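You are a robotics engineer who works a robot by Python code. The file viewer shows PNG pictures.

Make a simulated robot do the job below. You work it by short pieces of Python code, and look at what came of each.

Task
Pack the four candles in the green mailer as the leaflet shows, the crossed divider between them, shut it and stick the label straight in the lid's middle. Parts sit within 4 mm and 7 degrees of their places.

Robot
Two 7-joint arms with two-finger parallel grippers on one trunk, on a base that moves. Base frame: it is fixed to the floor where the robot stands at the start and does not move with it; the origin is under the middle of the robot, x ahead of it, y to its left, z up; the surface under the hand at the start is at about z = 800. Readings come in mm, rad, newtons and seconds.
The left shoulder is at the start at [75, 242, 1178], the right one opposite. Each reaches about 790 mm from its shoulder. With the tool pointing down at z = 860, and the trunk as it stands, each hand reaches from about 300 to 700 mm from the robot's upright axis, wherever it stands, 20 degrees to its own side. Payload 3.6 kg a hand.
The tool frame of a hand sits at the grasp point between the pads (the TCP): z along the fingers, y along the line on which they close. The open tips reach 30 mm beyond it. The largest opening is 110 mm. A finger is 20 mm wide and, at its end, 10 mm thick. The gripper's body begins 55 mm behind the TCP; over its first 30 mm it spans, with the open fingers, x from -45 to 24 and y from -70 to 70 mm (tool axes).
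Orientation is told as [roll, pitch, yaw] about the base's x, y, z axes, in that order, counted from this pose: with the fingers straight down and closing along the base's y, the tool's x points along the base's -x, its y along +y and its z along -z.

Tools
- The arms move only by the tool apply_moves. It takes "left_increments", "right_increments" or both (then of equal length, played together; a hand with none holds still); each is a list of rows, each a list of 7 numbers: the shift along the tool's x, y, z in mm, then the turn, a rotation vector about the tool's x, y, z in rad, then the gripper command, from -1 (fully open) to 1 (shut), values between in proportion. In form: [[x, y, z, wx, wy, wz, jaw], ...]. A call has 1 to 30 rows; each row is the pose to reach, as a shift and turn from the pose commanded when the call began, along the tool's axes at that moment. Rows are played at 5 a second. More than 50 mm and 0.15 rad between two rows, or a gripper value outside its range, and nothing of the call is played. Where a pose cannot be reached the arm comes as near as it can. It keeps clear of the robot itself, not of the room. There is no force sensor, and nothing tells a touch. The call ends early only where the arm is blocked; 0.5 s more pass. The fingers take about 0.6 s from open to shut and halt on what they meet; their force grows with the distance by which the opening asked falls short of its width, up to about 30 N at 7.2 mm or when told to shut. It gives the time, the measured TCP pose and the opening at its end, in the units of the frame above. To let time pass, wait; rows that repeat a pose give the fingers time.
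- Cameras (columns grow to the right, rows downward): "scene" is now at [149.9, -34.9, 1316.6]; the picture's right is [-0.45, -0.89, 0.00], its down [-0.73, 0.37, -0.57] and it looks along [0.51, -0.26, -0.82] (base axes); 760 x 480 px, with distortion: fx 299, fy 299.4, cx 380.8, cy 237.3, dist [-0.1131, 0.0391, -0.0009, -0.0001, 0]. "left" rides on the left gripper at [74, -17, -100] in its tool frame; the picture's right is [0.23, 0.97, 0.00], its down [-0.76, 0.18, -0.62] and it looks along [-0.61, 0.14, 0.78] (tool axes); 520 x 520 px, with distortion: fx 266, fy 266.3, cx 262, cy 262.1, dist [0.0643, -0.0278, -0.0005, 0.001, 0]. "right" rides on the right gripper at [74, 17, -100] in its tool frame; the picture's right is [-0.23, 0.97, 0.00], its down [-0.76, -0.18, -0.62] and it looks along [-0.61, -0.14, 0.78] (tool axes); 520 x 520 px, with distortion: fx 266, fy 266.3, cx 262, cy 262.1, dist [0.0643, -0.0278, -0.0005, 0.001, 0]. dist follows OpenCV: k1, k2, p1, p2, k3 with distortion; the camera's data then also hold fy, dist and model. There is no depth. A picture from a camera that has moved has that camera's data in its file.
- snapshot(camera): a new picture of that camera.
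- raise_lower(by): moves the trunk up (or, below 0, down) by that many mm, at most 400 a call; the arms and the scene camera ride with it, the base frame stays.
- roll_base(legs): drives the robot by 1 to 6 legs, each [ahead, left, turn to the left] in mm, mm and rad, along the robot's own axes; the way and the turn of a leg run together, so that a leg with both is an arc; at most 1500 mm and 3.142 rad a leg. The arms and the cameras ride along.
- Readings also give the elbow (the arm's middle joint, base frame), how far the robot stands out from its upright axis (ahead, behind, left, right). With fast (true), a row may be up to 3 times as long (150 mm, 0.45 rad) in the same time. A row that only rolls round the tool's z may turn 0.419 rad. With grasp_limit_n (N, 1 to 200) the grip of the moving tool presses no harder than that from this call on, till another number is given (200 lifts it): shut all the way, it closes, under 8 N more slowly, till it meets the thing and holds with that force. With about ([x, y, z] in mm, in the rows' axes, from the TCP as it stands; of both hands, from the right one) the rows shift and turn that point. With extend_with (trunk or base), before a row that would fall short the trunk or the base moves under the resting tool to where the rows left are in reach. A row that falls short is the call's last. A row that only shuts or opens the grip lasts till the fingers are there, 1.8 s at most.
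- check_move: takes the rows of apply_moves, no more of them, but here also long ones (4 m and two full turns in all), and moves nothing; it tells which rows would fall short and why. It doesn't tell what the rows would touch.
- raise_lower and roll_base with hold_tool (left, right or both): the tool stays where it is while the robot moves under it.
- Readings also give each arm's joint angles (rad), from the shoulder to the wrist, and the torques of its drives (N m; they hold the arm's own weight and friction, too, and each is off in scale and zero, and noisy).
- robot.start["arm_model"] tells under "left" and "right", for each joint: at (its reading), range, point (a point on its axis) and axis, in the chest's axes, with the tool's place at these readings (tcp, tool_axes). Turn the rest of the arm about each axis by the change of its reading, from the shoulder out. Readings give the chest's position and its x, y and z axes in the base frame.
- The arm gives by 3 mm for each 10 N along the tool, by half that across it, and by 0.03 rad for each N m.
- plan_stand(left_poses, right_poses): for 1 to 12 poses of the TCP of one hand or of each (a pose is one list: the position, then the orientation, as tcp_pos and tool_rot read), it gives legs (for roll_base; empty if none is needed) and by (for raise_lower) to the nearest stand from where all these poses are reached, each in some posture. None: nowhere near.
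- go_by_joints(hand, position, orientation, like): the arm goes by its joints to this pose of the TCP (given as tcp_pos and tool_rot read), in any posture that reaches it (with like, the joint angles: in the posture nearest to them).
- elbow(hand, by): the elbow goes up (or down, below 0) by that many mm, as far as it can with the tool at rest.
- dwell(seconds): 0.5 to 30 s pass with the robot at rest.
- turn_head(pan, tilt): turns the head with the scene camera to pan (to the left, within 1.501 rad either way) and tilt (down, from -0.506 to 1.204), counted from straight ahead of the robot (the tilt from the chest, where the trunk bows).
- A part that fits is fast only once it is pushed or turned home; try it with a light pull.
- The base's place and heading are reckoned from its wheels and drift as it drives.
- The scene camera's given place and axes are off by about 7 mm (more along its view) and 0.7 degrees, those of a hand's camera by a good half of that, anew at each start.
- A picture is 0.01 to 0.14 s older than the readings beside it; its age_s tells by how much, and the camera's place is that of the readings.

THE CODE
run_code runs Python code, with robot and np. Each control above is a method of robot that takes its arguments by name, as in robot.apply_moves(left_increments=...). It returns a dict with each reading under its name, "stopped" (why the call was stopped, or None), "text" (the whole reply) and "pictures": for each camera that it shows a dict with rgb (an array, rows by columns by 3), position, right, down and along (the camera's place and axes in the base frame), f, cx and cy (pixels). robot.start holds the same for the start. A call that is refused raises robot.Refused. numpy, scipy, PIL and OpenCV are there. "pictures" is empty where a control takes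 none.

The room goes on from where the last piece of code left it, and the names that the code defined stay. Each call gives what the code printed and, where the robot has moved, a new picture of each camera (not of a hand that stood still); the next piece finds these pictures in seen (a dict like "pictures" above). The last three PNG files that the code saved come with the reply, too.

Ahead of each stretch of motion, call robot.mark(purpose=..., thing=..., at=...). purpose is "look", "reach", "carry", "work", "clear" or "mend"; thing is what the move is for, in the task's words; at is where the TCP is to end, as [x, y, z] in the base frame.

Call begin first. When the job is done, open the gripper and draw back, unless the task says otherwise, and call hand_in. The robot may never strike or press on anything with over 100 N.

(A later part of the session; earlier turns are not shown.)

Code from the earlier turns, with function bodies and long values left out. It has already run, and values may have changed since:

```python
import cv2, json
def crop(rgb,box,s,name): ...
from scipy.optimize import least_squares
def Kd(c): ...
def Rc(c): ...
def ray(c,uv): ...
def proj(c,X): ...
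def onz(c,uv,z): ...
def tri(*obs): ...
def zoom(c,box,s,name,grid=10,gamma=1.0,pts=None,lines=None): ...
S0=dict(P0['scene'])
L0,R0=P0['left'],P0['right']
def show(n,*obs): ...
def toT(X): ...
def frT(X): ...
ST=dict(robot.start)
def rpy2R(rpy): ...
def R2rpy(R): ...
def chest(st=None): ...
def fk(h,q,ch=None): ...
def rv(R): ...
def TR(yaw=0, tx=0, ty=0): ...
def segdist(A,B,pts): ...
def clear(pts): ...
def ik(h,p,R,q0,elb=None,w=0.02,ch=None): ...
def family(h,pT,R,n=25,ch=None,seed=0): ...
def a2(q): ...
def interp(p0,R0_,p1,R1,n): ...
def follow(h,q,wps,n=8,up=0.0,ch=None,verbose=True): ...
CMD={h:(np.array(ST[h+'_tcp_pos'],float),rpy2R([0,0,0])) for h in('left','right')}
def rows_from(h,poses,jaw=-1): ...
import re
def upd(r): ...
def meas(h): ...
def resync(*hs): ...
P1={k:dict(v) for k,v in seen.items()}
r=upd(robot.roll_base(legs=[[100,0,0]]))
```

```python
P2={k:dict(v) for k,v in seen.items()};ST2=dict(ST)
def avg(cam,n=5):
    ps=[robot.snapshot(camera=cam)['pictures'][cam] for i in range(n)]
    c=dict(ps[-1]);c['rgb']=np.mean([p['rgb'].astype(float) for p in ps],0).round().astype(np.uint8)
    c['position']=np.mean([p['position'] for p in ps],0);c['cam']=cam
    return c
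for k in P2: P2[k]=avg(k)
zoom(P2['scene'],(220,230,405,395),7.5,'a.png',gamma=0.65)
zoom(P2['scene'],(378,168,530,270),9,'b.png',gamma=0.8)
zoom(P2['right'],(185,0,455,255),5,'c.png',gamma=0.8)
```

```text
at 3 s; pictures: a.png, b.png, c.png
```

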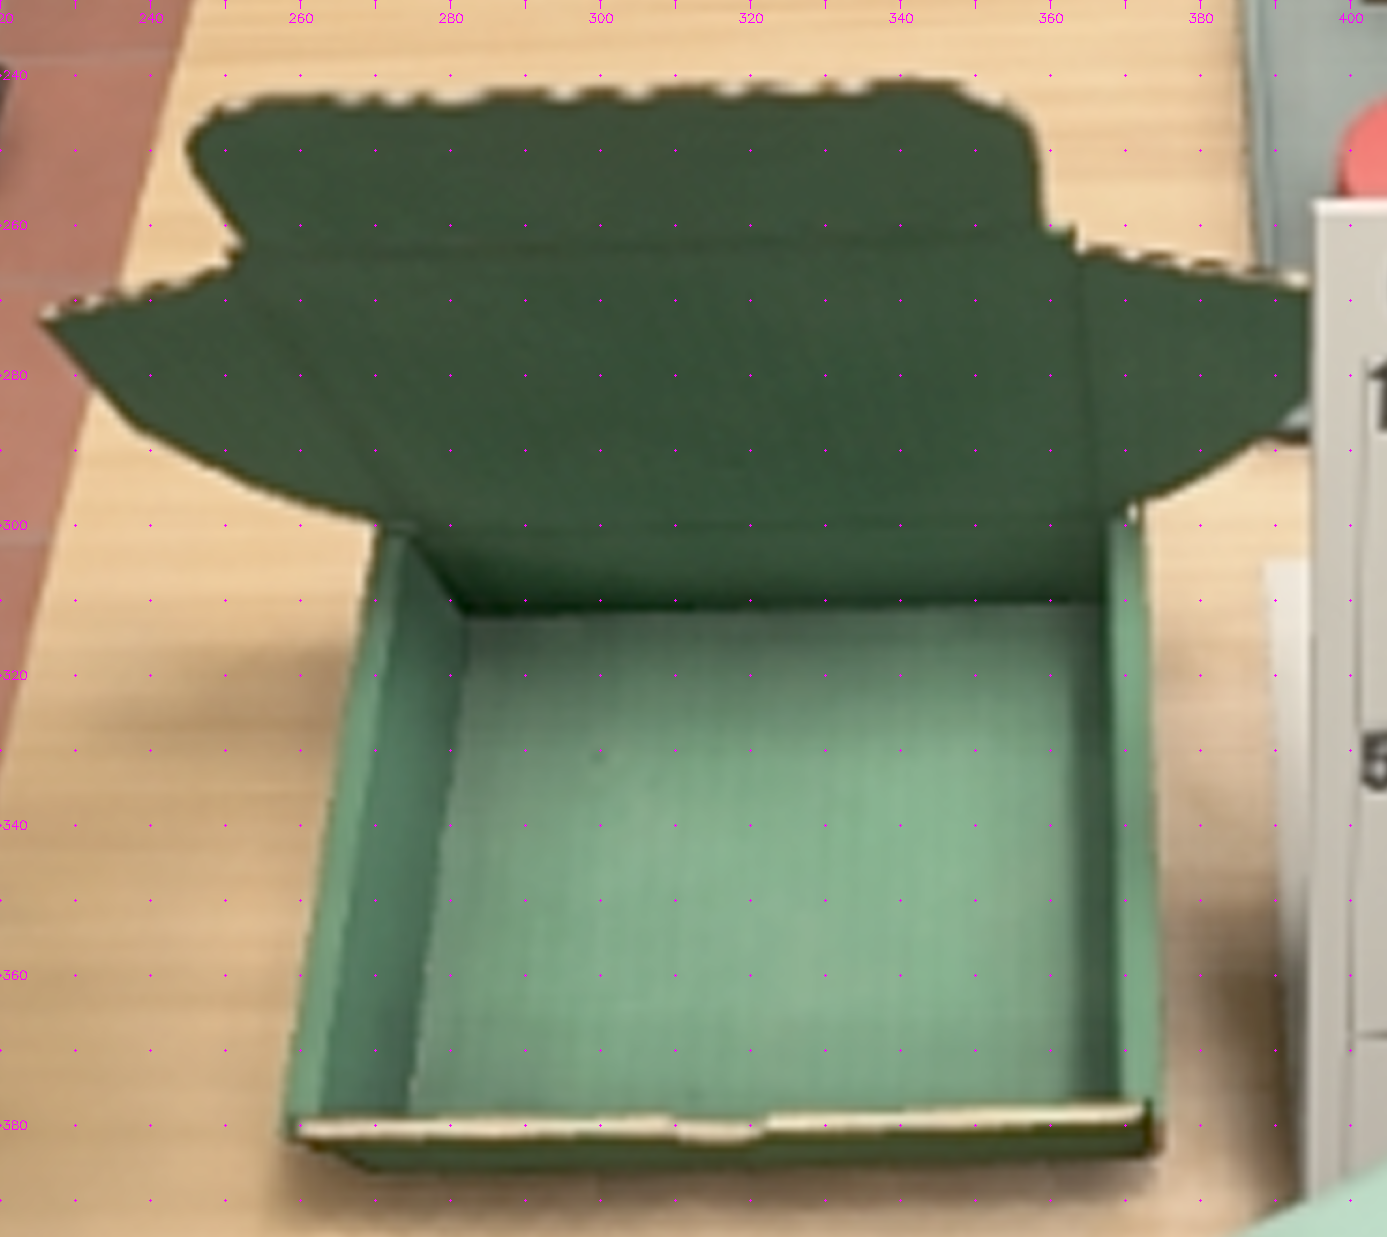

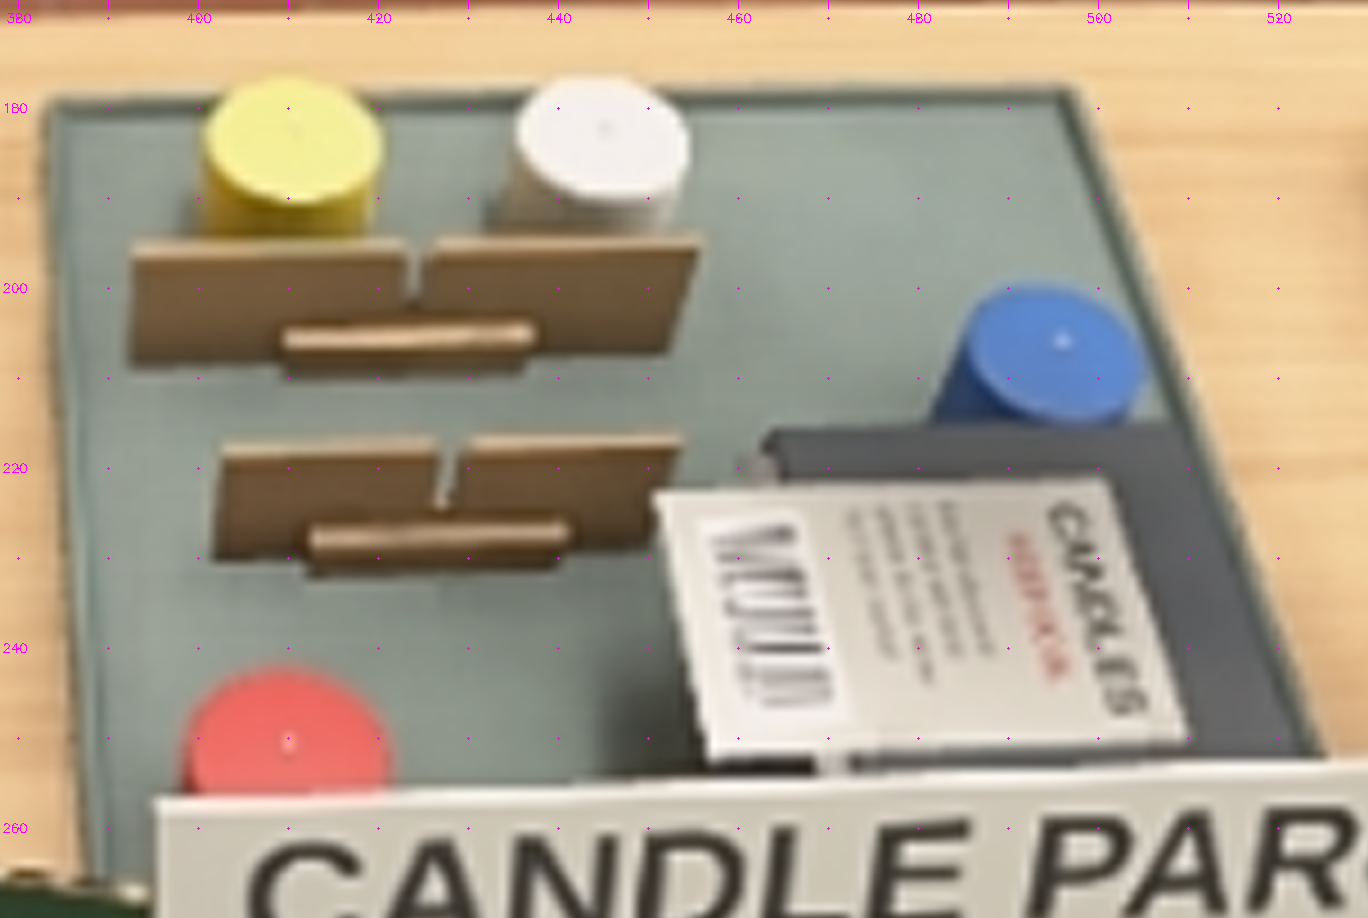

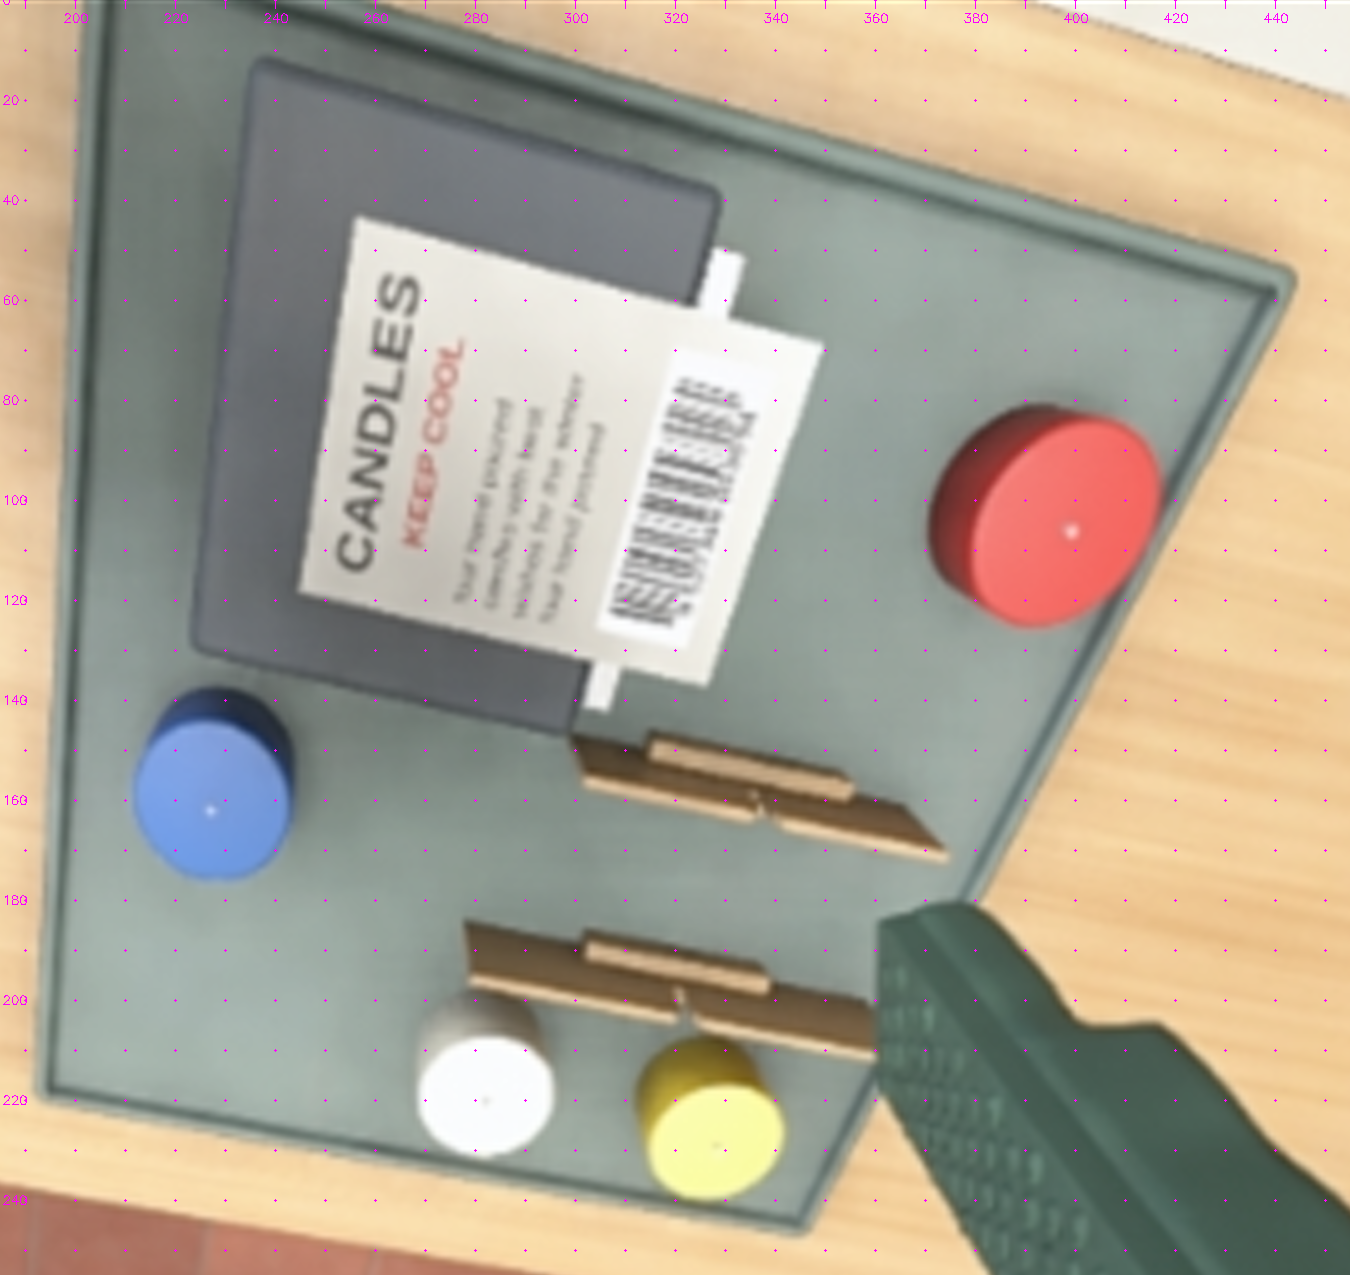

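```python
zoom(P2['left'],(90,0,355,220),5.3,'a.png',gamma=0.65)
zoom(P2['left'],(0,60,150,235),7,'b.png',gamma=0.8)
zoom(P1['left'],(100,45,330,285),5,'c.png',gamma=0.65)
```

```text
at 3 s; pictures: a.png, b.png, c.png
```

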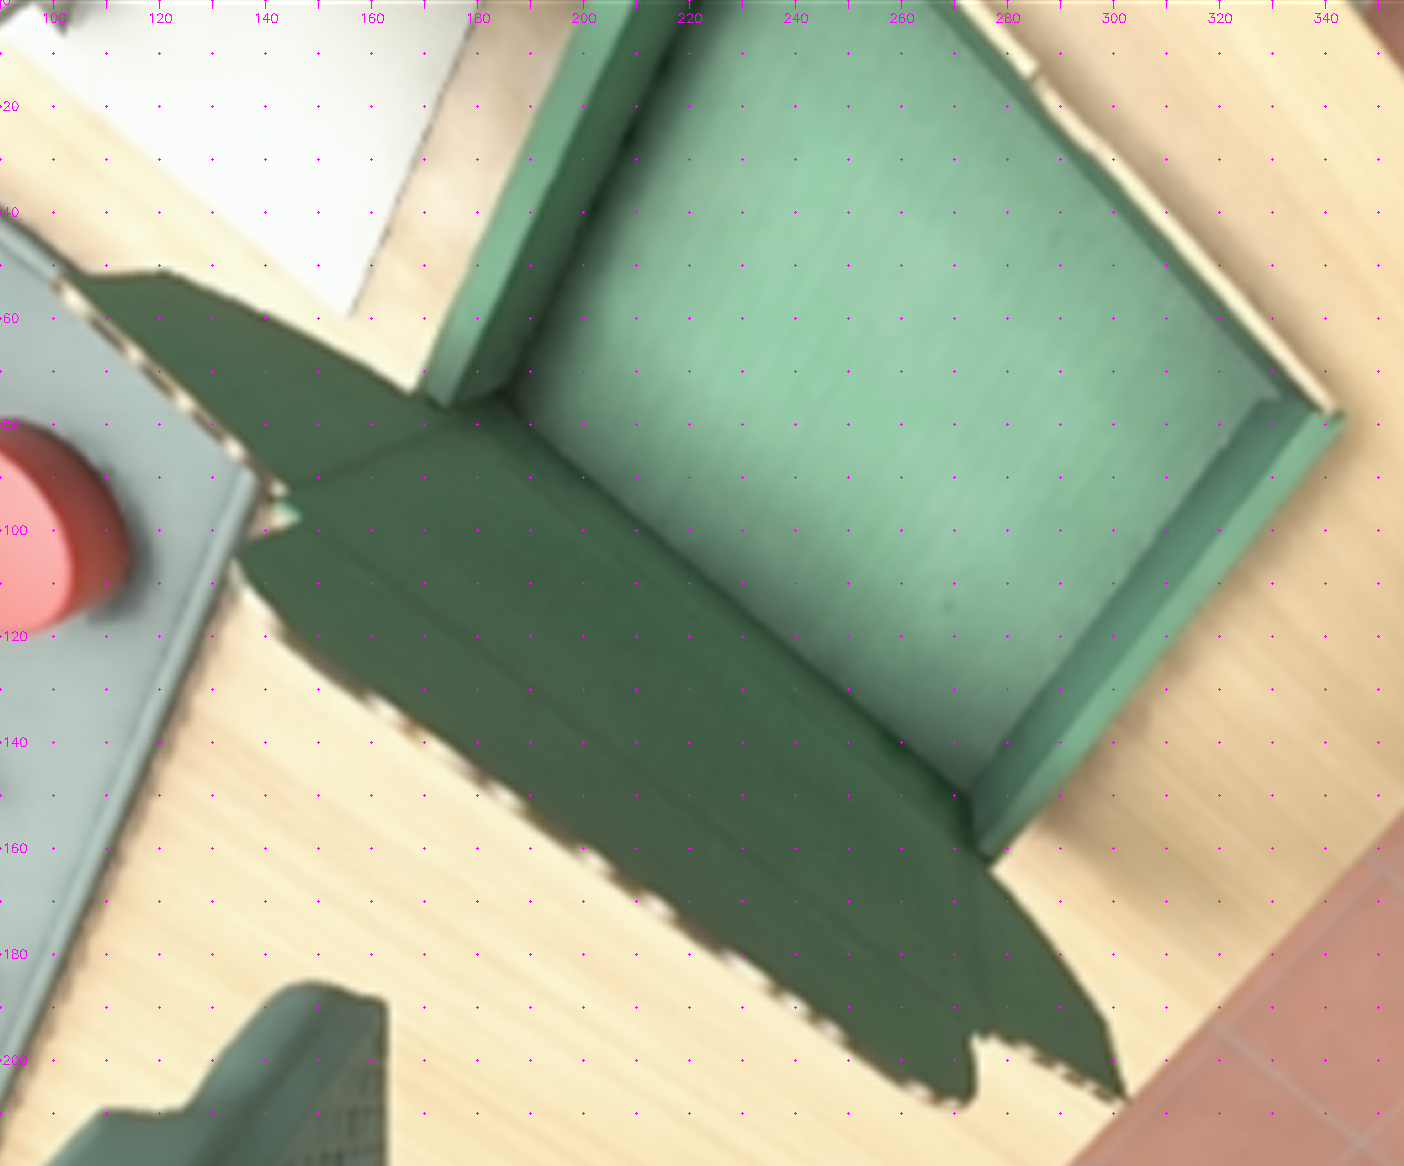

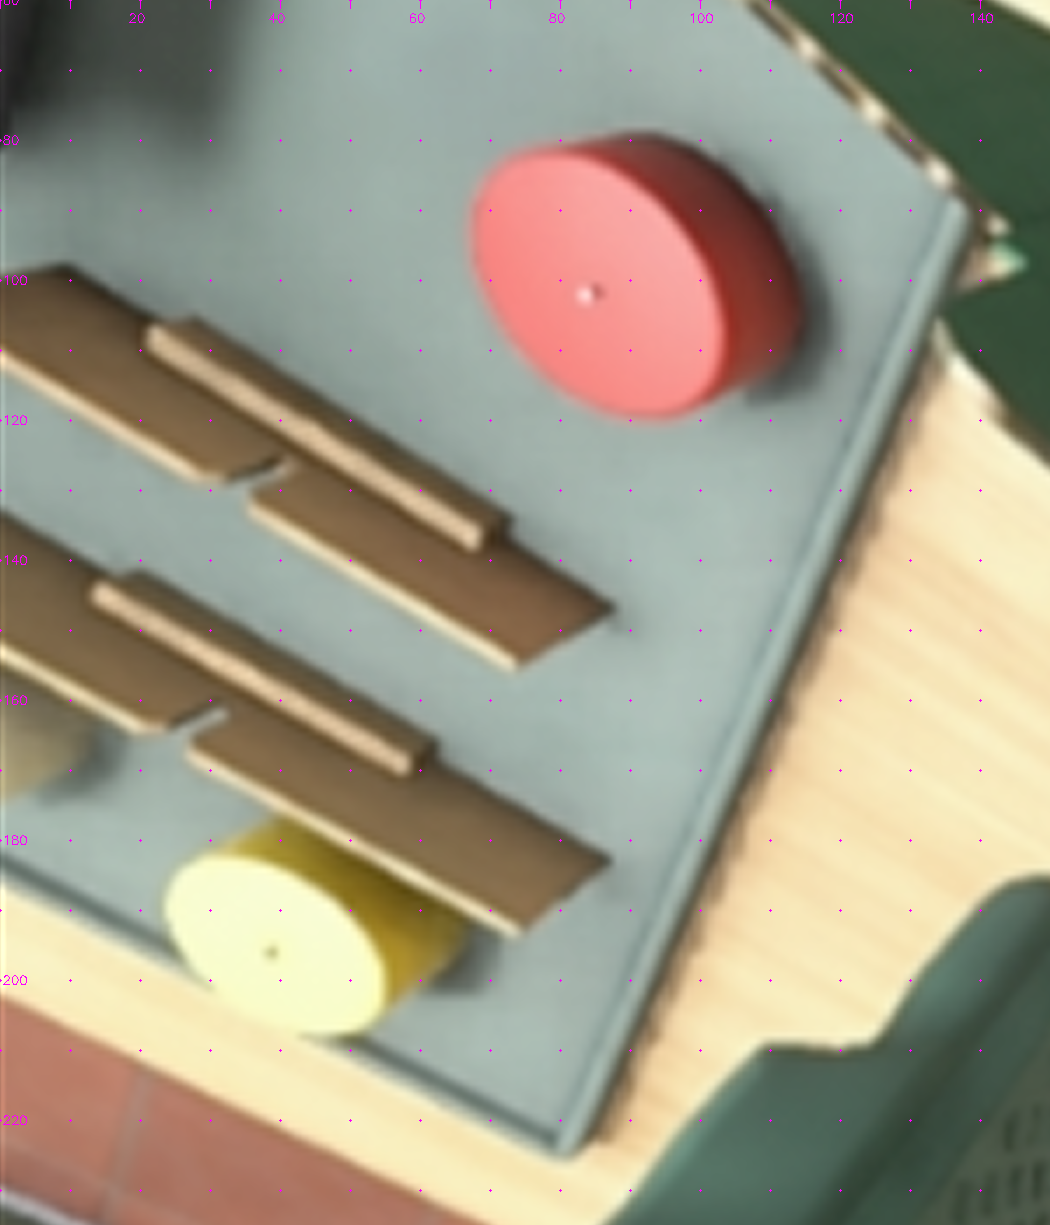

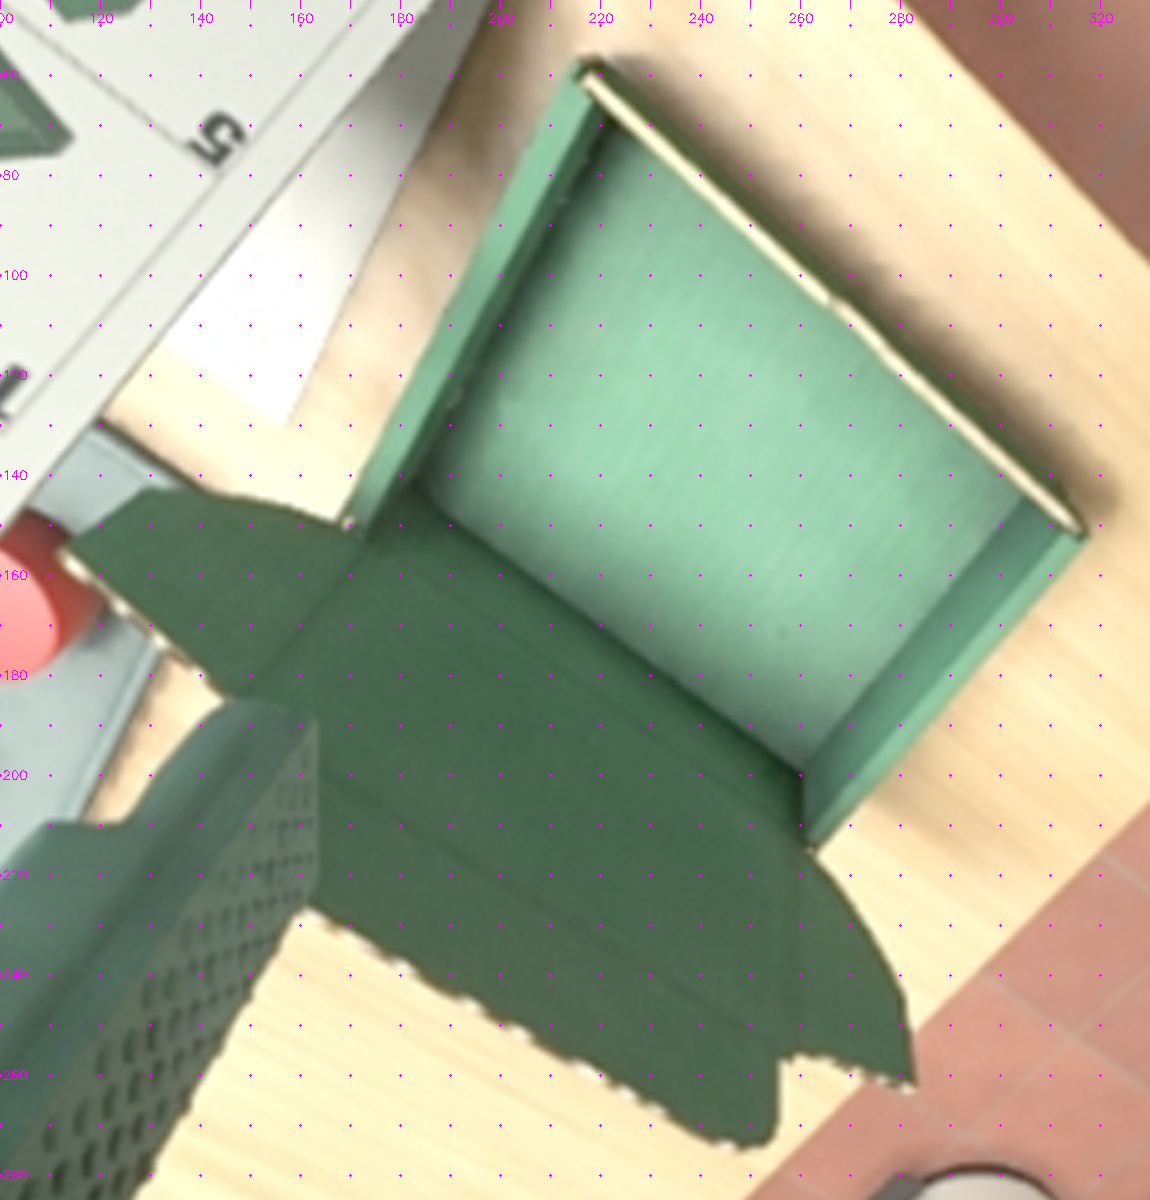

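```python
PIC={}
def addpic(name,c,cam,stand): c=dict(c);c['cam']=cam;c['stand']=stand;PIC[name]=c;return c
addpic('S0',S0,'scene',0);addpic('L0',L0,'left',0);addpic('R0',R0,'right',0)
addpic('L1',P1['left'],'left',0);addpic('S2',P2['scene'],'scene',1);addpic('L2',P2['left'],'left',1);addpic('R2',P2['right'],'right',1)
OBS={}
def ob(pic,**kw):
    for k,v in kw.items(): OBS.setdefault(k,{})[pic]=v
ob('S0',spot=(278.6,284.8),fBL=(261,266),earL=(196,209.6),yel=(399.2,141.3),whi=(435,141),blu=(487.3,163),lLt=(380.5,152.7),lRt=(446,152),lLb=(380.6,168.3),lRb=(442.5,167.3),lrL=(398,164),lrR=(426.5,164),sLt=(389.5,173),sRt=(443.3,172.4),wFL=(230.6,328.1),wFR=(351.6,326),leafTL=(371.3,177.5),earLk=(211.5,232))
ob('L0',spot=(256,187.5),fBL=(261,217.5),earL=(287,296.3),earR=(79,180),yel=(25.5,263.8),red=(68.8,185.6),lLt=(59.5,260.7),sLt=(60,229.6),sLb=(75.5,216),lrL=(45.5,237.2),srL=(55,210),srR=(6.5,185.7),wFL=(325.7,168.2),wFR=(208.3,62.3),leafTL=(38,196.5),base=(142,142),earRk=(102.5,161))
ob('R0',yel=(340,295),whi=(294,288),blu=(240.7,240.7),red=(414.3,197.2),lLt=(377,281.3),lRt=(291.5,268.8),lLb=(369.5,265.3),lRb=(289.5,251.7),lrL=(350.5,264.8),lrR=(313.8,258.5),sRt=(315.2,237.2),srL=(368.5,233.5),lab1=(275,154.5),lab2=(366.5,174),lab3=(342,228),lab4=(261,212.5),base=(477,116))
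ob('L1',spot=(256.4,171.5),fBL=(260.6,199.6),earL=(283,263),earR=(112,156),wFL=(316.3,151.3),wFR=(216.7,60.3),base=(157,130.5),earRk=(129,143))
ob('S2',spot=(299.8,330.9),fBL=(282,312.2),earL=(225.3,272.2),yel=(410.7,182.5),whi=(445.2,182.3),blu=(496,205.8),red=(410,250.3),lLt=(392.7,195.7),lRt=(455.6,194.7),lLb=(392.2,208.8),lRb=(452,207.2),lrL=(409.4,205.7),lrR=(437.4,205),sLt=(402.6,218),sRt=(453.7,216.8),sLb=(401.6,230.3),srL=(412.4,227.8),srR=(441.2,227),lab1=(510,250.3),lab2=(456.8,252.4),lab3=(450.6,222.7),lab4=(500.8,221.2),wFL=(259.6,380.4),wFR=(372.3,378.2),leafTL=(395.2,256.8),earLk=(238,287.3),base=(388.6,305))
ob('R2',yel=(328.1,229),whi=(282,220),blu=(227,162),red=(399.1,106.1),lRt=(278.6,195.8),lRb=(277.7,183.7),lrL=(338.8,197.2),lrR=(302,190),sLt=(374.6,171.3),sRt=(301.8,156),sLb=(366,161),sRb=(298.6,146.7),srL=(355.4,158.5),srR=(314.8,149.8),lab1=(256.2,43),lab2=(349.8,69),lab3=(326.2,137.2),lab4=(244.5,118.3))
ob('L2',spot=(268.8,114.3),earL=(303,208.3),earR=(101,53),earRk=(121,51),red=(83.5,102),yel=(38.7,196),lLt=(74.2,193.2),lLb=(87.3,182.8),sLt=(73.8,154.7),sLb=(88,146.7),sRb=(9.5,97.5),srL=(68.3,137.3),srR=(21.3,108),lrL=(58,169.6),lrR=(13.5,144.7),base=(155.3,60),wFL=(341.8,77.6),earLk=(298.5,193))
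CAL={k:np.zeros(6) for k in('scene','left','right')};STAND={};PN={};PT={}
CUR=1
def fixcam(c,cal=None,pn=None,sd=None):
    cal=CAL[c['cam']] if cal is None else cal
    R=Rc(c);p=np.array(c['position'],float)
    e=cal+(pn if pn is not None else 0)
    p=p+R@e[:3];R=R@cv2.Rodrigues(e[3:]/1000.)[0]
    if sd is not None:
        Q=cv2.Rodrigues(np.array([0,0,sd[2]/1000.]))[0];p=Q@p+[sd[0],sd[1],0];R=Q@R
    d=dict(c);d['position']=p;d['right'],d['down'],d['along']=R.T;return d
def pj(p,R,c,X):
    Y=(X-p)@R;x=Y[:,0]/Y[:,2];y=Y[:,1]/Y[:,2];k1,k2,p1,p2,k3=c['dist'];r2=x*x+y*y;g=1+k1*r2+k2*r2*r2
    return np.c_[c['f']*(x*g+2*p1*x*y+p2*(r2+2*x*x))+c['cx'],c['fy']*(y*g+p1*(r2+2*y*y)+2*p2*x*y)+c['cy']]
SAMEZ=[['lLt','lRt','sLt','sRt'],['lLb','lRb','sLb','sRb'],['wFL','wFR'],['spot','fBL'],['lab1','lab4'],['lab2','lab3'],['lrL','lrR','srL','srR']]
EXTRA=[]
def BA(verbose=True):
    names=[k for k,v in OBS.items() if len(v)>=2];pics=list(PIC);stands=sorted({PIC[p]['stand'] for p in pics}-{CUR})
    ni={n:i for i,n in enumerate(names)}
    X0=np.array([PT[n] if n in PT else tri(*[(PIC[p],uv) for p,uv in OBS[n].items()])[0] for n in names])
    per={p:([ni[n] for n in names if p in OBS[n]],np.array([OBS[n][p] for n in names if p in OBS[n]],float).reshape(-1,2)) for p in pics}
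    RR={p:Rc(PIC[p]) for p in pics}
    cams=['scene','left','right'];sg=np.array([[4,4,7,8,8,8],[2.5,2.5,4,5,5,5],[2.5,2.5,4,5,5,5]],float)
    def un(x):
        a=18;b=a+6*len(pics);c=b+3*len(stands)
        return x[:a].reshape(3,6),x[a:b].reshape(-1,6),x[b:c].reshape(-1,3),x[c:].reshape(-1,3)
    def f(x,det=False):
        cal,pn,sd,X=un(x);r=[(cal/sg).ravel(),(pn/[.7,.7,.7,1.7,1.7,1.7]).ravel(),(sd/[3,3,5]).ravel()];D={}
        for i,p in enumerate(pics):
            c=PIC[p];idx,uv=per[p]
            if not idx: continue
            e=cal[cams.index(c['cam'])]+pn[i];pos=c['position']+RR[p]@e[:3];R=RR[p]@cv2.Rodrigues(e[3:]/1000.)[0]
            if c['stand']!=CUR:
                s=sd[stands.index(c['stand'])];Q=cv2.Rodrigues(np.array([0,0,s[2]/1000.]))[0];pos=Q@pos+[s[0],s[1],0];R=Q@R
            d=pj(pos,R,c,X[idx])-uv;D[p]=(idx,d);r.append(d.ravel()/.4)
        for g in SAMEZ:
            z=np.array([X[ni[n],2] for n in g if n in ni])
            if len(z): r.append((z-z.mean())/.3)
        for fn in EXTRA: r.append(np.atleast_1d(fn(lambda n:X[ni[n]],dict(zip(cams,cal)))))
        return D if det else np.concatenate(r)
    x0=np.r_[np.concatenate([CAL[c] for c in cams]),np.concatenate([PN.get(p,np.zeros(6)) for p in pics]),np.concatenate([STAND.get(s,np.zeros(3)) for s in stands]+[[]]),X0.ravel()]
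    s=least_squares(f,x0,loss='soft_l1',f_scale=2,max_nfev=25)
    cal,pn,sd,X=un(s.x);cov=np.linalg.inv(s.jac.T@s.jac);sc,_,_,sX=un(np.sqrt(np.diag(cov)))
    for c,v in zip(cams,cal):CAL[c]=v
    for p,v in zip(pics,pn):PN[p]=v
    for p,v in zip(stands,sd):STAND[p]=v
    for n,v in zip(names,X):PT[n]=v
    D=f(s.x,True)
    print('rms',np.sqrt(np.mean(np.concatenate([d.ravel() for _,d in D.values()])**2)).round(2),'stand',STAND)
    for c,v,u in zip(cams,cal,sc):print(c,v,'+-',u)
    for p,(idx,d) in D.items():
        for i,e in zip(idx,d):
            if np.abs(e).max()>1.1: print('  outlier',p,names[i],e)
    if verbose:
        for n,v,u in zip(names,X,sX):
            if verbose is True or n in verbose: print('%-8s'%n,toT(v),u)
def C(p):
    c=PIC[p];return fixcam(c,pn=PN.get(p),sd=STAND.get(c['stand']) if c['stand']!=CUR else None)
BA()
```

```text
rms 0.2 stand {0: array([-1.1,  0.3, -2.2])}
scene [-1.5  2.  -1.4  1.5 11.  -4.1] +- [2.3 2.1 2.9 3.5 3.7 3.5]
left [-1.   0.2 -1.   4.1  0.6  3.7] +- [2.1 1.9 2.7 3.3 3.5 3.4]
right [ 0.2  0.1  0.6 -4.9  1.1 -3.2] +- [2.2 2.  2.9 3.8 4.1 3.5]
spot     [410.4 208.4 791.7] [2.9 2.8 5.2]
fBL      [452.7 250.5 791.7] [3.3 3.  5.2]
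earL     [454.2 298.3 970.6] [3.  2.9 3.8]
yel      [770.  -56.5 843.7] [3.6 2.8 4.5]
whi      [ 767.5 -147.6  844.4] [3.6 3.1 4.6]
blu      [ 680.7 -260.4  845.5] [3.1 3.3 4.6]
lLt      [721.6  -6.5 847.6] [3.5 2.6 4.3]
lRt      [ 720.2 -165.5  847.7] [3.2 3.  4.3]
lLb      [720.6  -5.9 800.2] [3.6 2.6 4.7]
lRb      [ 718.3 -165.5  800.2] [3.3 3.1 4.7]
lrL      [716.1 -50.1 815.3] [3.4 2.6 4.6]
lrR      [ 715.1 -121.3  815.2] [3.3 2.9 4.6]
sLt      [650.2 -22.8 847.7] [3.1 2.4 4.3]
sRt      [ 648.9 -145.5  847.7] [2.9 2.7 4.3]
wFL      [305.9 257.5 851.1] [2.7 3.1 4.5]
wFR      [302.9  62.6 851.1] [2.6 2.4 4.5]
leafTL   [ 420.4   24.3 1055.5] [2.6 2.3 3.4]
earLk    [456.7 301.5 908.6] [3.2 3.  4.5]
earR     [448.8  18.8 974.7] [2.4 2.2 3.6]
red      [560.3 -30.5 846.9] [2.8 2.3 4.2]
sLb      [649.7 -22.9 800.3] [3.2 2.5 4.7]
srL      [645.1 -48.6 815.4] [3.1 2.5 4.5]
srR      [ 644.2 -119.6  815.2] [3.  2.7 4.5]
base     [458.6  23.  793.2] [2.7 2.3 4.5]
earRk    [448.3  17.4 920.3] [2.5 2.3 4. ]
lab1     [ 530.4 -239.   876.6] [2.7 2.7 4.1]
lab2     [ 532.8 -123.   875.8] [2.6 2.3 4. ]
lab3     [ 610.4 -124.1  875.9] [2.8 2.5 4. ]
lab4     [ 608.3 -240.9  876.6] [2.8 2.9 4.1]
sRb      [ 647.8 -145.4  800.2] [3.1 2.8 4.7]
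at 3 s; pictures: none, as the robot has not moved
```

```python
LEAF=frT(np.array([[268+(420-268)*s+ (y-25)*0.018,y,790+267*s] for s in np.linspace(0,1,14) for y in np.linspace(-402,25,23)]))
qR=np.array(ST['right_joint angles']);qL=np.array(ST['left_joint angles'])
print(toT(meas('right')[0]),toT(meas('left')[0]),toT(fk('right',qR)[2][1]),toT(fk('left',qL)[2][1]))
for up in(0,30):
    print('up',up)
    q=follow('right',qR,[([721,-66,990],TR(90)),([721,-66,858],TR(90)),([700,-60,1000],TR(90)),([560,60,1130],TR(90)),([378,180,1100],TR(90)),([378,180,850],TR(90))],up=up)
for n,pT,R in [('long',[721,-66,858],TR(90)),('box90',[378,180,850],TR(90)),('box-90',[378,160,850],TR(-90)),('cand',[410,120,850],TR(0,0,0)),('yel',[770,-56,850],TR(0,0,0)),('yel10',[770,-56,850],TR(0,0,-10))]:
    print(n);family('right',pT,R,n=10)
```

```text
[ 600.3 -216.2 1183.2] [ 407.9  189.6 1221.7] [ 238.7 -159.2 1259.2] [  43.5  283.  1259.3]
up 0
  [721 -66 990] [ 0.92  0.64 -0.54  1.39  1.82 -2.45  0.11] elb [ 499.6 -235.9 1103.5] [83, 96, 178, 310] min 83 err 0.0
  [721 -66 858] [ 0.76  0.53 -0.51  1.15  1.35 -1.97 -0.32] elb [ 472.4 -213.9 1057.8] [38, 57, 145, 303] min 38 err 0.0
  [ 700  -60 1000] [ 0.93  0.71 -0.62  1.51  1.92 -2.44  0.22] elb [ 499.  -253.2 1112.3] [90, 101, 177, 292] min 40 err 0.0
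  [ 560   60 1130] [ 1.48  0.67 -1.14  1.91  2.5  -2.47  1.01] elb [ 545.4 -212.7 1224. ] [181, 211, 249, 253] min 99 err 0.0
  [ 378  180 1100] [ 1.53  0.17 -1.35  2.02  2.36 -2.27  1.5 ] elb [ 532.5  -56.  1224.8] [180, 202, 204, 240] min 180 err 0.0
  [378 180 850] [ 0.85  0.19 -1.44  1.76  1.46 -2.03  1.  ] elb [ 450.6 -100.2 1036.1] [10, 36, 23, 155] min 10 err 0.0
up 30
  [721 -66 990] [ 1.99  0.73 -2.42  1.39  2.31 -1.21 -0.38] elb [ 535.6 -240.  1318.4] [233, 288, 297, 310] min 205 err 0.0
  [721 -66 858] [ 1.7   0.56 -2.55  1.15  2.36 -0.88 -0.6 ] elb [ 550.4 -188.4 1247.3] [195, 233, 245, 303] min 195 err 0.0
  [ 700  -60 1000] [ 2.1   0.7  -2.55  1.51  2.34 -1.13 -0.35] elb [ 530.2 -236.5 1344.3] [244, 306, 300, 292] min 204 err 0.0
  [ 560   60 1130] [ 2.51  0.43 -2.49  1.91  2.57 -1.16  0.07] elb [ 476.3 -177.6 1462.7] [269, 384, 300, 253] min 249 err 0.0
  [ 378  180 1100] [ 2.54 -0.08 -2.23  2.02  2.62 -0.87  0.48] elb [ 411.3  -30.  1486.6] [269, 378, 283, 240] min 269 err 0.0
  [378 180 850] [ 1.84 -0.3  -2.55  1.76  1.74 -0.62  0.96] elb [ 463.6   57.  1287.7] [223, 177, 137, 155] min 137 err 0.0
long
   [ 1.64  0.63 -2.37  1.15 -1.45  0.98  2.11] elb [ 547.4 -205.7 1232.8] [186, 220, 237, 303]
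   [ 1.33 -0.34  1.74  1.15  1.35  1.42  0.7 ] elb [ 469.4   26.6 1157. ] [111, 112, 151, 303]
   [ 1.21 -0.35  1.5   1.15 -0.74 -1.58 -1.53] elb [ 457.4   22.8 1128.1] [80, 80, 134, 303]
   [ 0.74  0.5  -0.46  1.15  1.32 -2.   -0.33] elb [ 469.4 -209.  1053.1] [33, 54, 142, 303]
   [ 0.69  0.37 -0.21  1.15  2.84  2.12  1.29] elb [ 455.6 -180.6 1034.1] [15, 46, 134, 303]
box90
   [ 1.71 -0.14 -2.39  1.76 -1.93  0.87 -2.59] elb [ 493.8   22.6 1253.6] [198, 150, 121, 155]
   [ 1.29  0.14 -1.92  1.76 -2.46  1.51 -2.98] elb [ 509.4  -58.8 1137.6] [111, 76, 60, 155]
   [ 1.    0.2  -1.61  1.76 -2.83  1.86  2.98] elb [ 477.4  -90.5 1068.2] [47, 42, 29, 155]
   [ 0.04 -0.38 -0.52  1.76  1.84  2.43  1.47] elb [196.8 -35.9 974.2] [152, 107, 101, 155]
   [ 0.45  0.05 -1.    1.76  2.54  2.45  2.12] elb [348.4 -99.7 971.8] [22, 9, 8, 155]
box-90
   [ 1.81 -0.21 -2.51  1.83 -1.88  0.69  0.7 ] elb [ 482.    37.  1280.6] [217, 165, 118, 135]
   [ 1.52  0.08 -2.18  1.83  1.56 -1.2  -2.07] elb [ 520.4  -36.5 1197.9] [160, 111, 79, 135]
   [ 1.19  0.23 -1.82  1.83 -2.61  1.64  0.07] elb [ 506.1  -89.6 1111.4] [91, 65, 38, 135]
   [ 0.99  0.26 -1.62  1.83 -2.84  1.87 -0.15] elb [ 481.3 -109.  1067.4] [48, 44, 24, 135]
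   [ 0.59  0.19 -1.18  1.83  2.84  2.31 -0.73] elb [ 396.6 -124.7  990.7] [11, 15, 12, 135]
cand
   [ 1.5   0.26 -2.16  1.91  1.51 -1.23  2.57] elb [ 537.1  -90.1 1193.5] [159, 124, 56, 95]
   [ 1.43  0.3  -2.08  1.91 -2.39  1.33 -1.33] elb [ 535.2 -103.6 1174.8] [146, 115, 51, 95]
   [ 1.35  0.34 -1.99  1.91 -2.46  1.42 -1.41] elb [ 531.4 -115.9 1156.1] [131, 105, 46, 95]
   [ 0.97  0.41 -1.57  1.91 -2.84  1.85 -1.8 ] elb [ 488.9 -156.9 1070.6] [55, 61, 27, 95]
   [ 0.53  0.31 -1.07  1.91  2.84  2.32 -2.41] elb [ 398.2 -164.9  989.5] [10, 18, 15, 95]
   [-0.02 -0.38 -0.34  1.91  0.52 -2.44  1.53] elb [183.4 -46.8 972. ] [162, 103, 67, 95]
   [ 0.36  0.19 -0.86  1.91  1.33 -2.5   2.36] elb [ 345.7 -152.1  964.8] [17, 4, 3, 95]
   [ 0.11 -0.11 -0.54  1.91  1.96  2.62  2.98] elb [ 245.7 -101.3  951.3] [98, 56, 35, 95]
yel
   [ 1.5   0.46 -2.35  0.7  -1.24  1.11 -2.94] elb [ 545.1 -153.6 1194. ] [161, 188, 235, 352]
   [ 1.27  0.54 -1.57  0.7  -2.03  1.4  -2.96] elb [ 532.1 -178.2 1151. ] [128, 149, 210, 352]
   [ 1.3  -0.13  1.66  0.7  -1.03 -1.43  0.21] elb [ 501.5  -32.  1145.6] [114, 121, 179, 352]
   [ 1.22  0.54 -1.43  0.7  -2.17  1.45 -2.98] elb [ 528.7 -179.1 1142.3] [121, 141, 205, 352]
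   [ 1.12 -0.09  1.11  0.7  -0.43 -1.67  0.38] elb [ 489.   -45.8 1108.7] [81, 88, 161, 352]
   [ 0.93  0.27 -0.15  0.7   2.84  1.86  2.85] elb [ 493.7 -133.2 1079. ] [63, 80, 166, 352]
yel10
   [ 1.62  0.51 -2.5   0.99 -1.33  0.78 -2.55] elb [ 549.9 -171.5 1225.5] [182, 215, 239, 319]
   [ 1.25  0.67 -1.59  0.99 -2.18  1.23 -2.65] elb [ 527.7 -218.6 1153.7] [129, 148, 200, 319]
   [ 1.27 -0.28  1.64  0.99 -0.93 -1.25 -0.03] elb [ 475.     9.4 1141.5] [100, 101, 152, 319]
   [ 0.9   0.55 -0.77  0.99 -2.84  1.59 -2.96] elb [ 494.  -206.3 1083.8] [67, 83, 163, 319]
   [ 0.96 -0.2   0.95  0.99 -0.26 -1.61  0.29] elb [ 451.5  -24.4 1072.9] [33, 37, 126, 319]
   [ 0.76  0.29 -0.15  0.99  2.84  1.79  2.96] elb [ 464.7 -154.  1042.2] [23, 50, 143, 319]
   [ 0.76  0.12  0.2   0.99  0.51 -1.82  0.76] elb [ 452.8 -110.7 1035.6] [12, 41, 134, 319]
at 3 s; pictures: none, as the robot has not moved
```

```python
def jline(h,q0,q1,n=8):
    for s in np.linspace(0,1,n+1):
        p,R,pts,_=fk(h,np.array(q0)+(np.array(q1)-q0)*s);print(toT(p),toT(R[:,2])*10,clear(pts))
tgt=[721,-72,985];Rt=TR(89.5)
q1,e,er,pts=ik('right',frT(tgt),Rt,np.array([1.99,0.73,-2.42,1.39,2.31,-1.21,-0.38]))
print(a2(q1));jline('right',qR,q1)
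def gj(h,pT,R,like=None):
    kw=dict(hand=h,position=list(map(float,frT(pT))),orientation=list(map(float,R2rpy(R))))
    if like is not None: kw['like']=list(map(float,like))
    r=upd(robot.go_by_joints(**kw));CMD[h]=(frT(pT),R);status(h,r);return r
def status(h,r=None):
    p,R=meas(h);q=ST[h+'_joint angles'];pts=fk(h,q)[2]
    print(h,'t',ST['time'],'tcp',toT(p),'err',toT(p-CMD[h][0]),toT(rv(R@CMD[h][1].T))*1000,'gap',ST[h+'_finger_gap'],'\n   q',a2(q),'elb',toT(ST[h+'_elbow']),clear(pts),'chest',ST['chest position'],'STOP:' ,r['stopped'] if r else None)
```

```text
[ 1.99  0.74 -2.42  1.4   2.3  -1.2  -0.38]
[ 601.1 -217.1 1183.2] [ -0.  -0. -10.] [203, 203, 255, 321]
[ 605.5 -177.2 1150.9] [-1.3  0.7 -9.9] [198, 200, 249, 307]
[ 609.4 -139.2 1121.2] [-2.3  1.1 -9.7] [197, 203, 248, 296]
[ 614.5 -105.7 1092.3] [-2.8  1.4 -9.5] [199, 210, 250, 287]
[ 622.4  -78.9 1063.5] [-3.1  1.4 -9.4] [203, 222, 254, 280]
[ 635.2  -61.2 1035.6] [-2.9  1.3 -9.5] [209, 235, 261, 277]
[ 654.9  -53.9 1010.6] [-2.3  1.  -9.7] [216, 251, 270, 281]
[683.3 -57.7 992.1] [-1.3  0.6 -9.9] [224, 268, 281, 291]
[721. -72. 985.] [  0.   0. -10.] [232, 285, 294, 309]
at 3 s; pictures: none, as the robot has not moved
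```

```python
robot.mark(purpose='reach',thing='long divider strip',at=list(map(float,frT([721,-66,858]))))
r=gj('right',tgt,Rt,q1)
```

```text
right t 5.8 tcp [721.1 -72.8 986.2] err [ 0.1 -0.8  1.2] [ 3.  -0.   1.8] gap 109.8 
   q [ 1.94  0.78 -2.32  1.39  2.25 -1.26 -0.35] elb [ 532.8 -250.6 1303.8] [228, 275, 287, 309] chest [132.7, -0.8, 1261.3] STOP: None
at 6 s; pictures: scene, right
```

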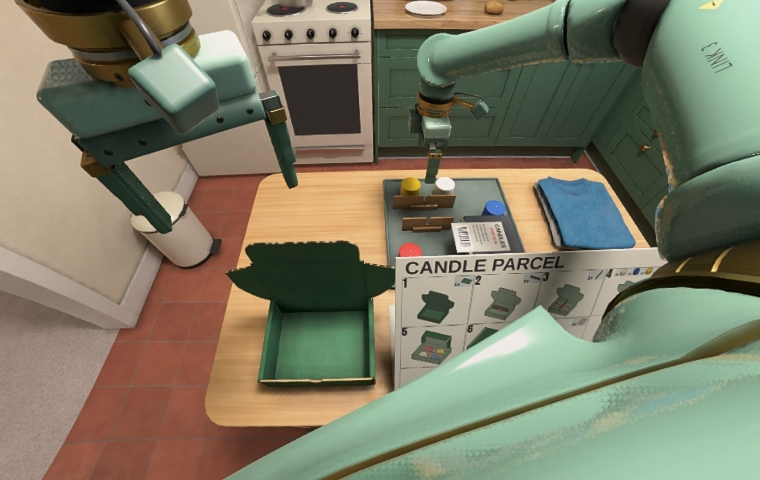

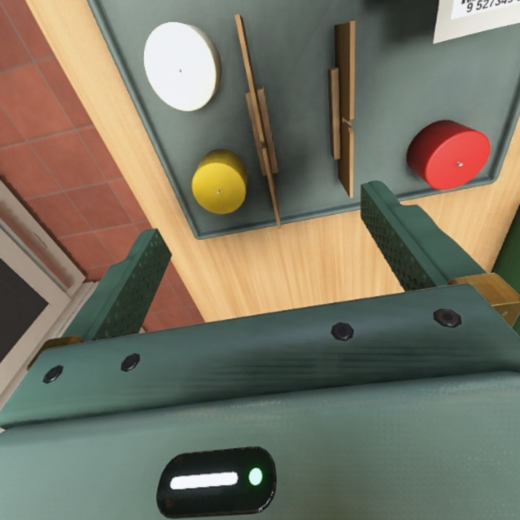

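```python
c=addpic('R3',avg('right'),'right',1);addpic('S3',avg('scene'),'scene',1)
c=C('R3')
zoom(c,(135,0,370,250),5.5,'a.png',gamma=0.8,pts=[PT[k] for k in('lLt','lRt','sLt','sRt','yel','whi','lrL','lrR','srL','srR')])
zoom(c,(340,0,520,210),6,'b.png',gamma=0.8,pts=[PT[k] for k in('red','lab3')])
for k in('lLt','lRt','sLt','sRt','yel','whi','red','lab3'):print(k,proj(c,PT[k]))
zoom(C('S3'),(395,70,505,200),9,'c.png',gamma=0.8,pts=[meas('right')[0]+meas('right')[1]@[0,y,30] for y in(-55,55)])
```

```text
lLt [276.9 222.3]
lRt [231.    6.9]
sLt [348.7 192. ]
sRt [347.1  13.3]
yel [215.8 185. ]
whi [175.2  63. ]
red [457.6 159.2]
lab3 [427.3  37.3]
at 6 s; pictures: a.png, b.png, c.png
```

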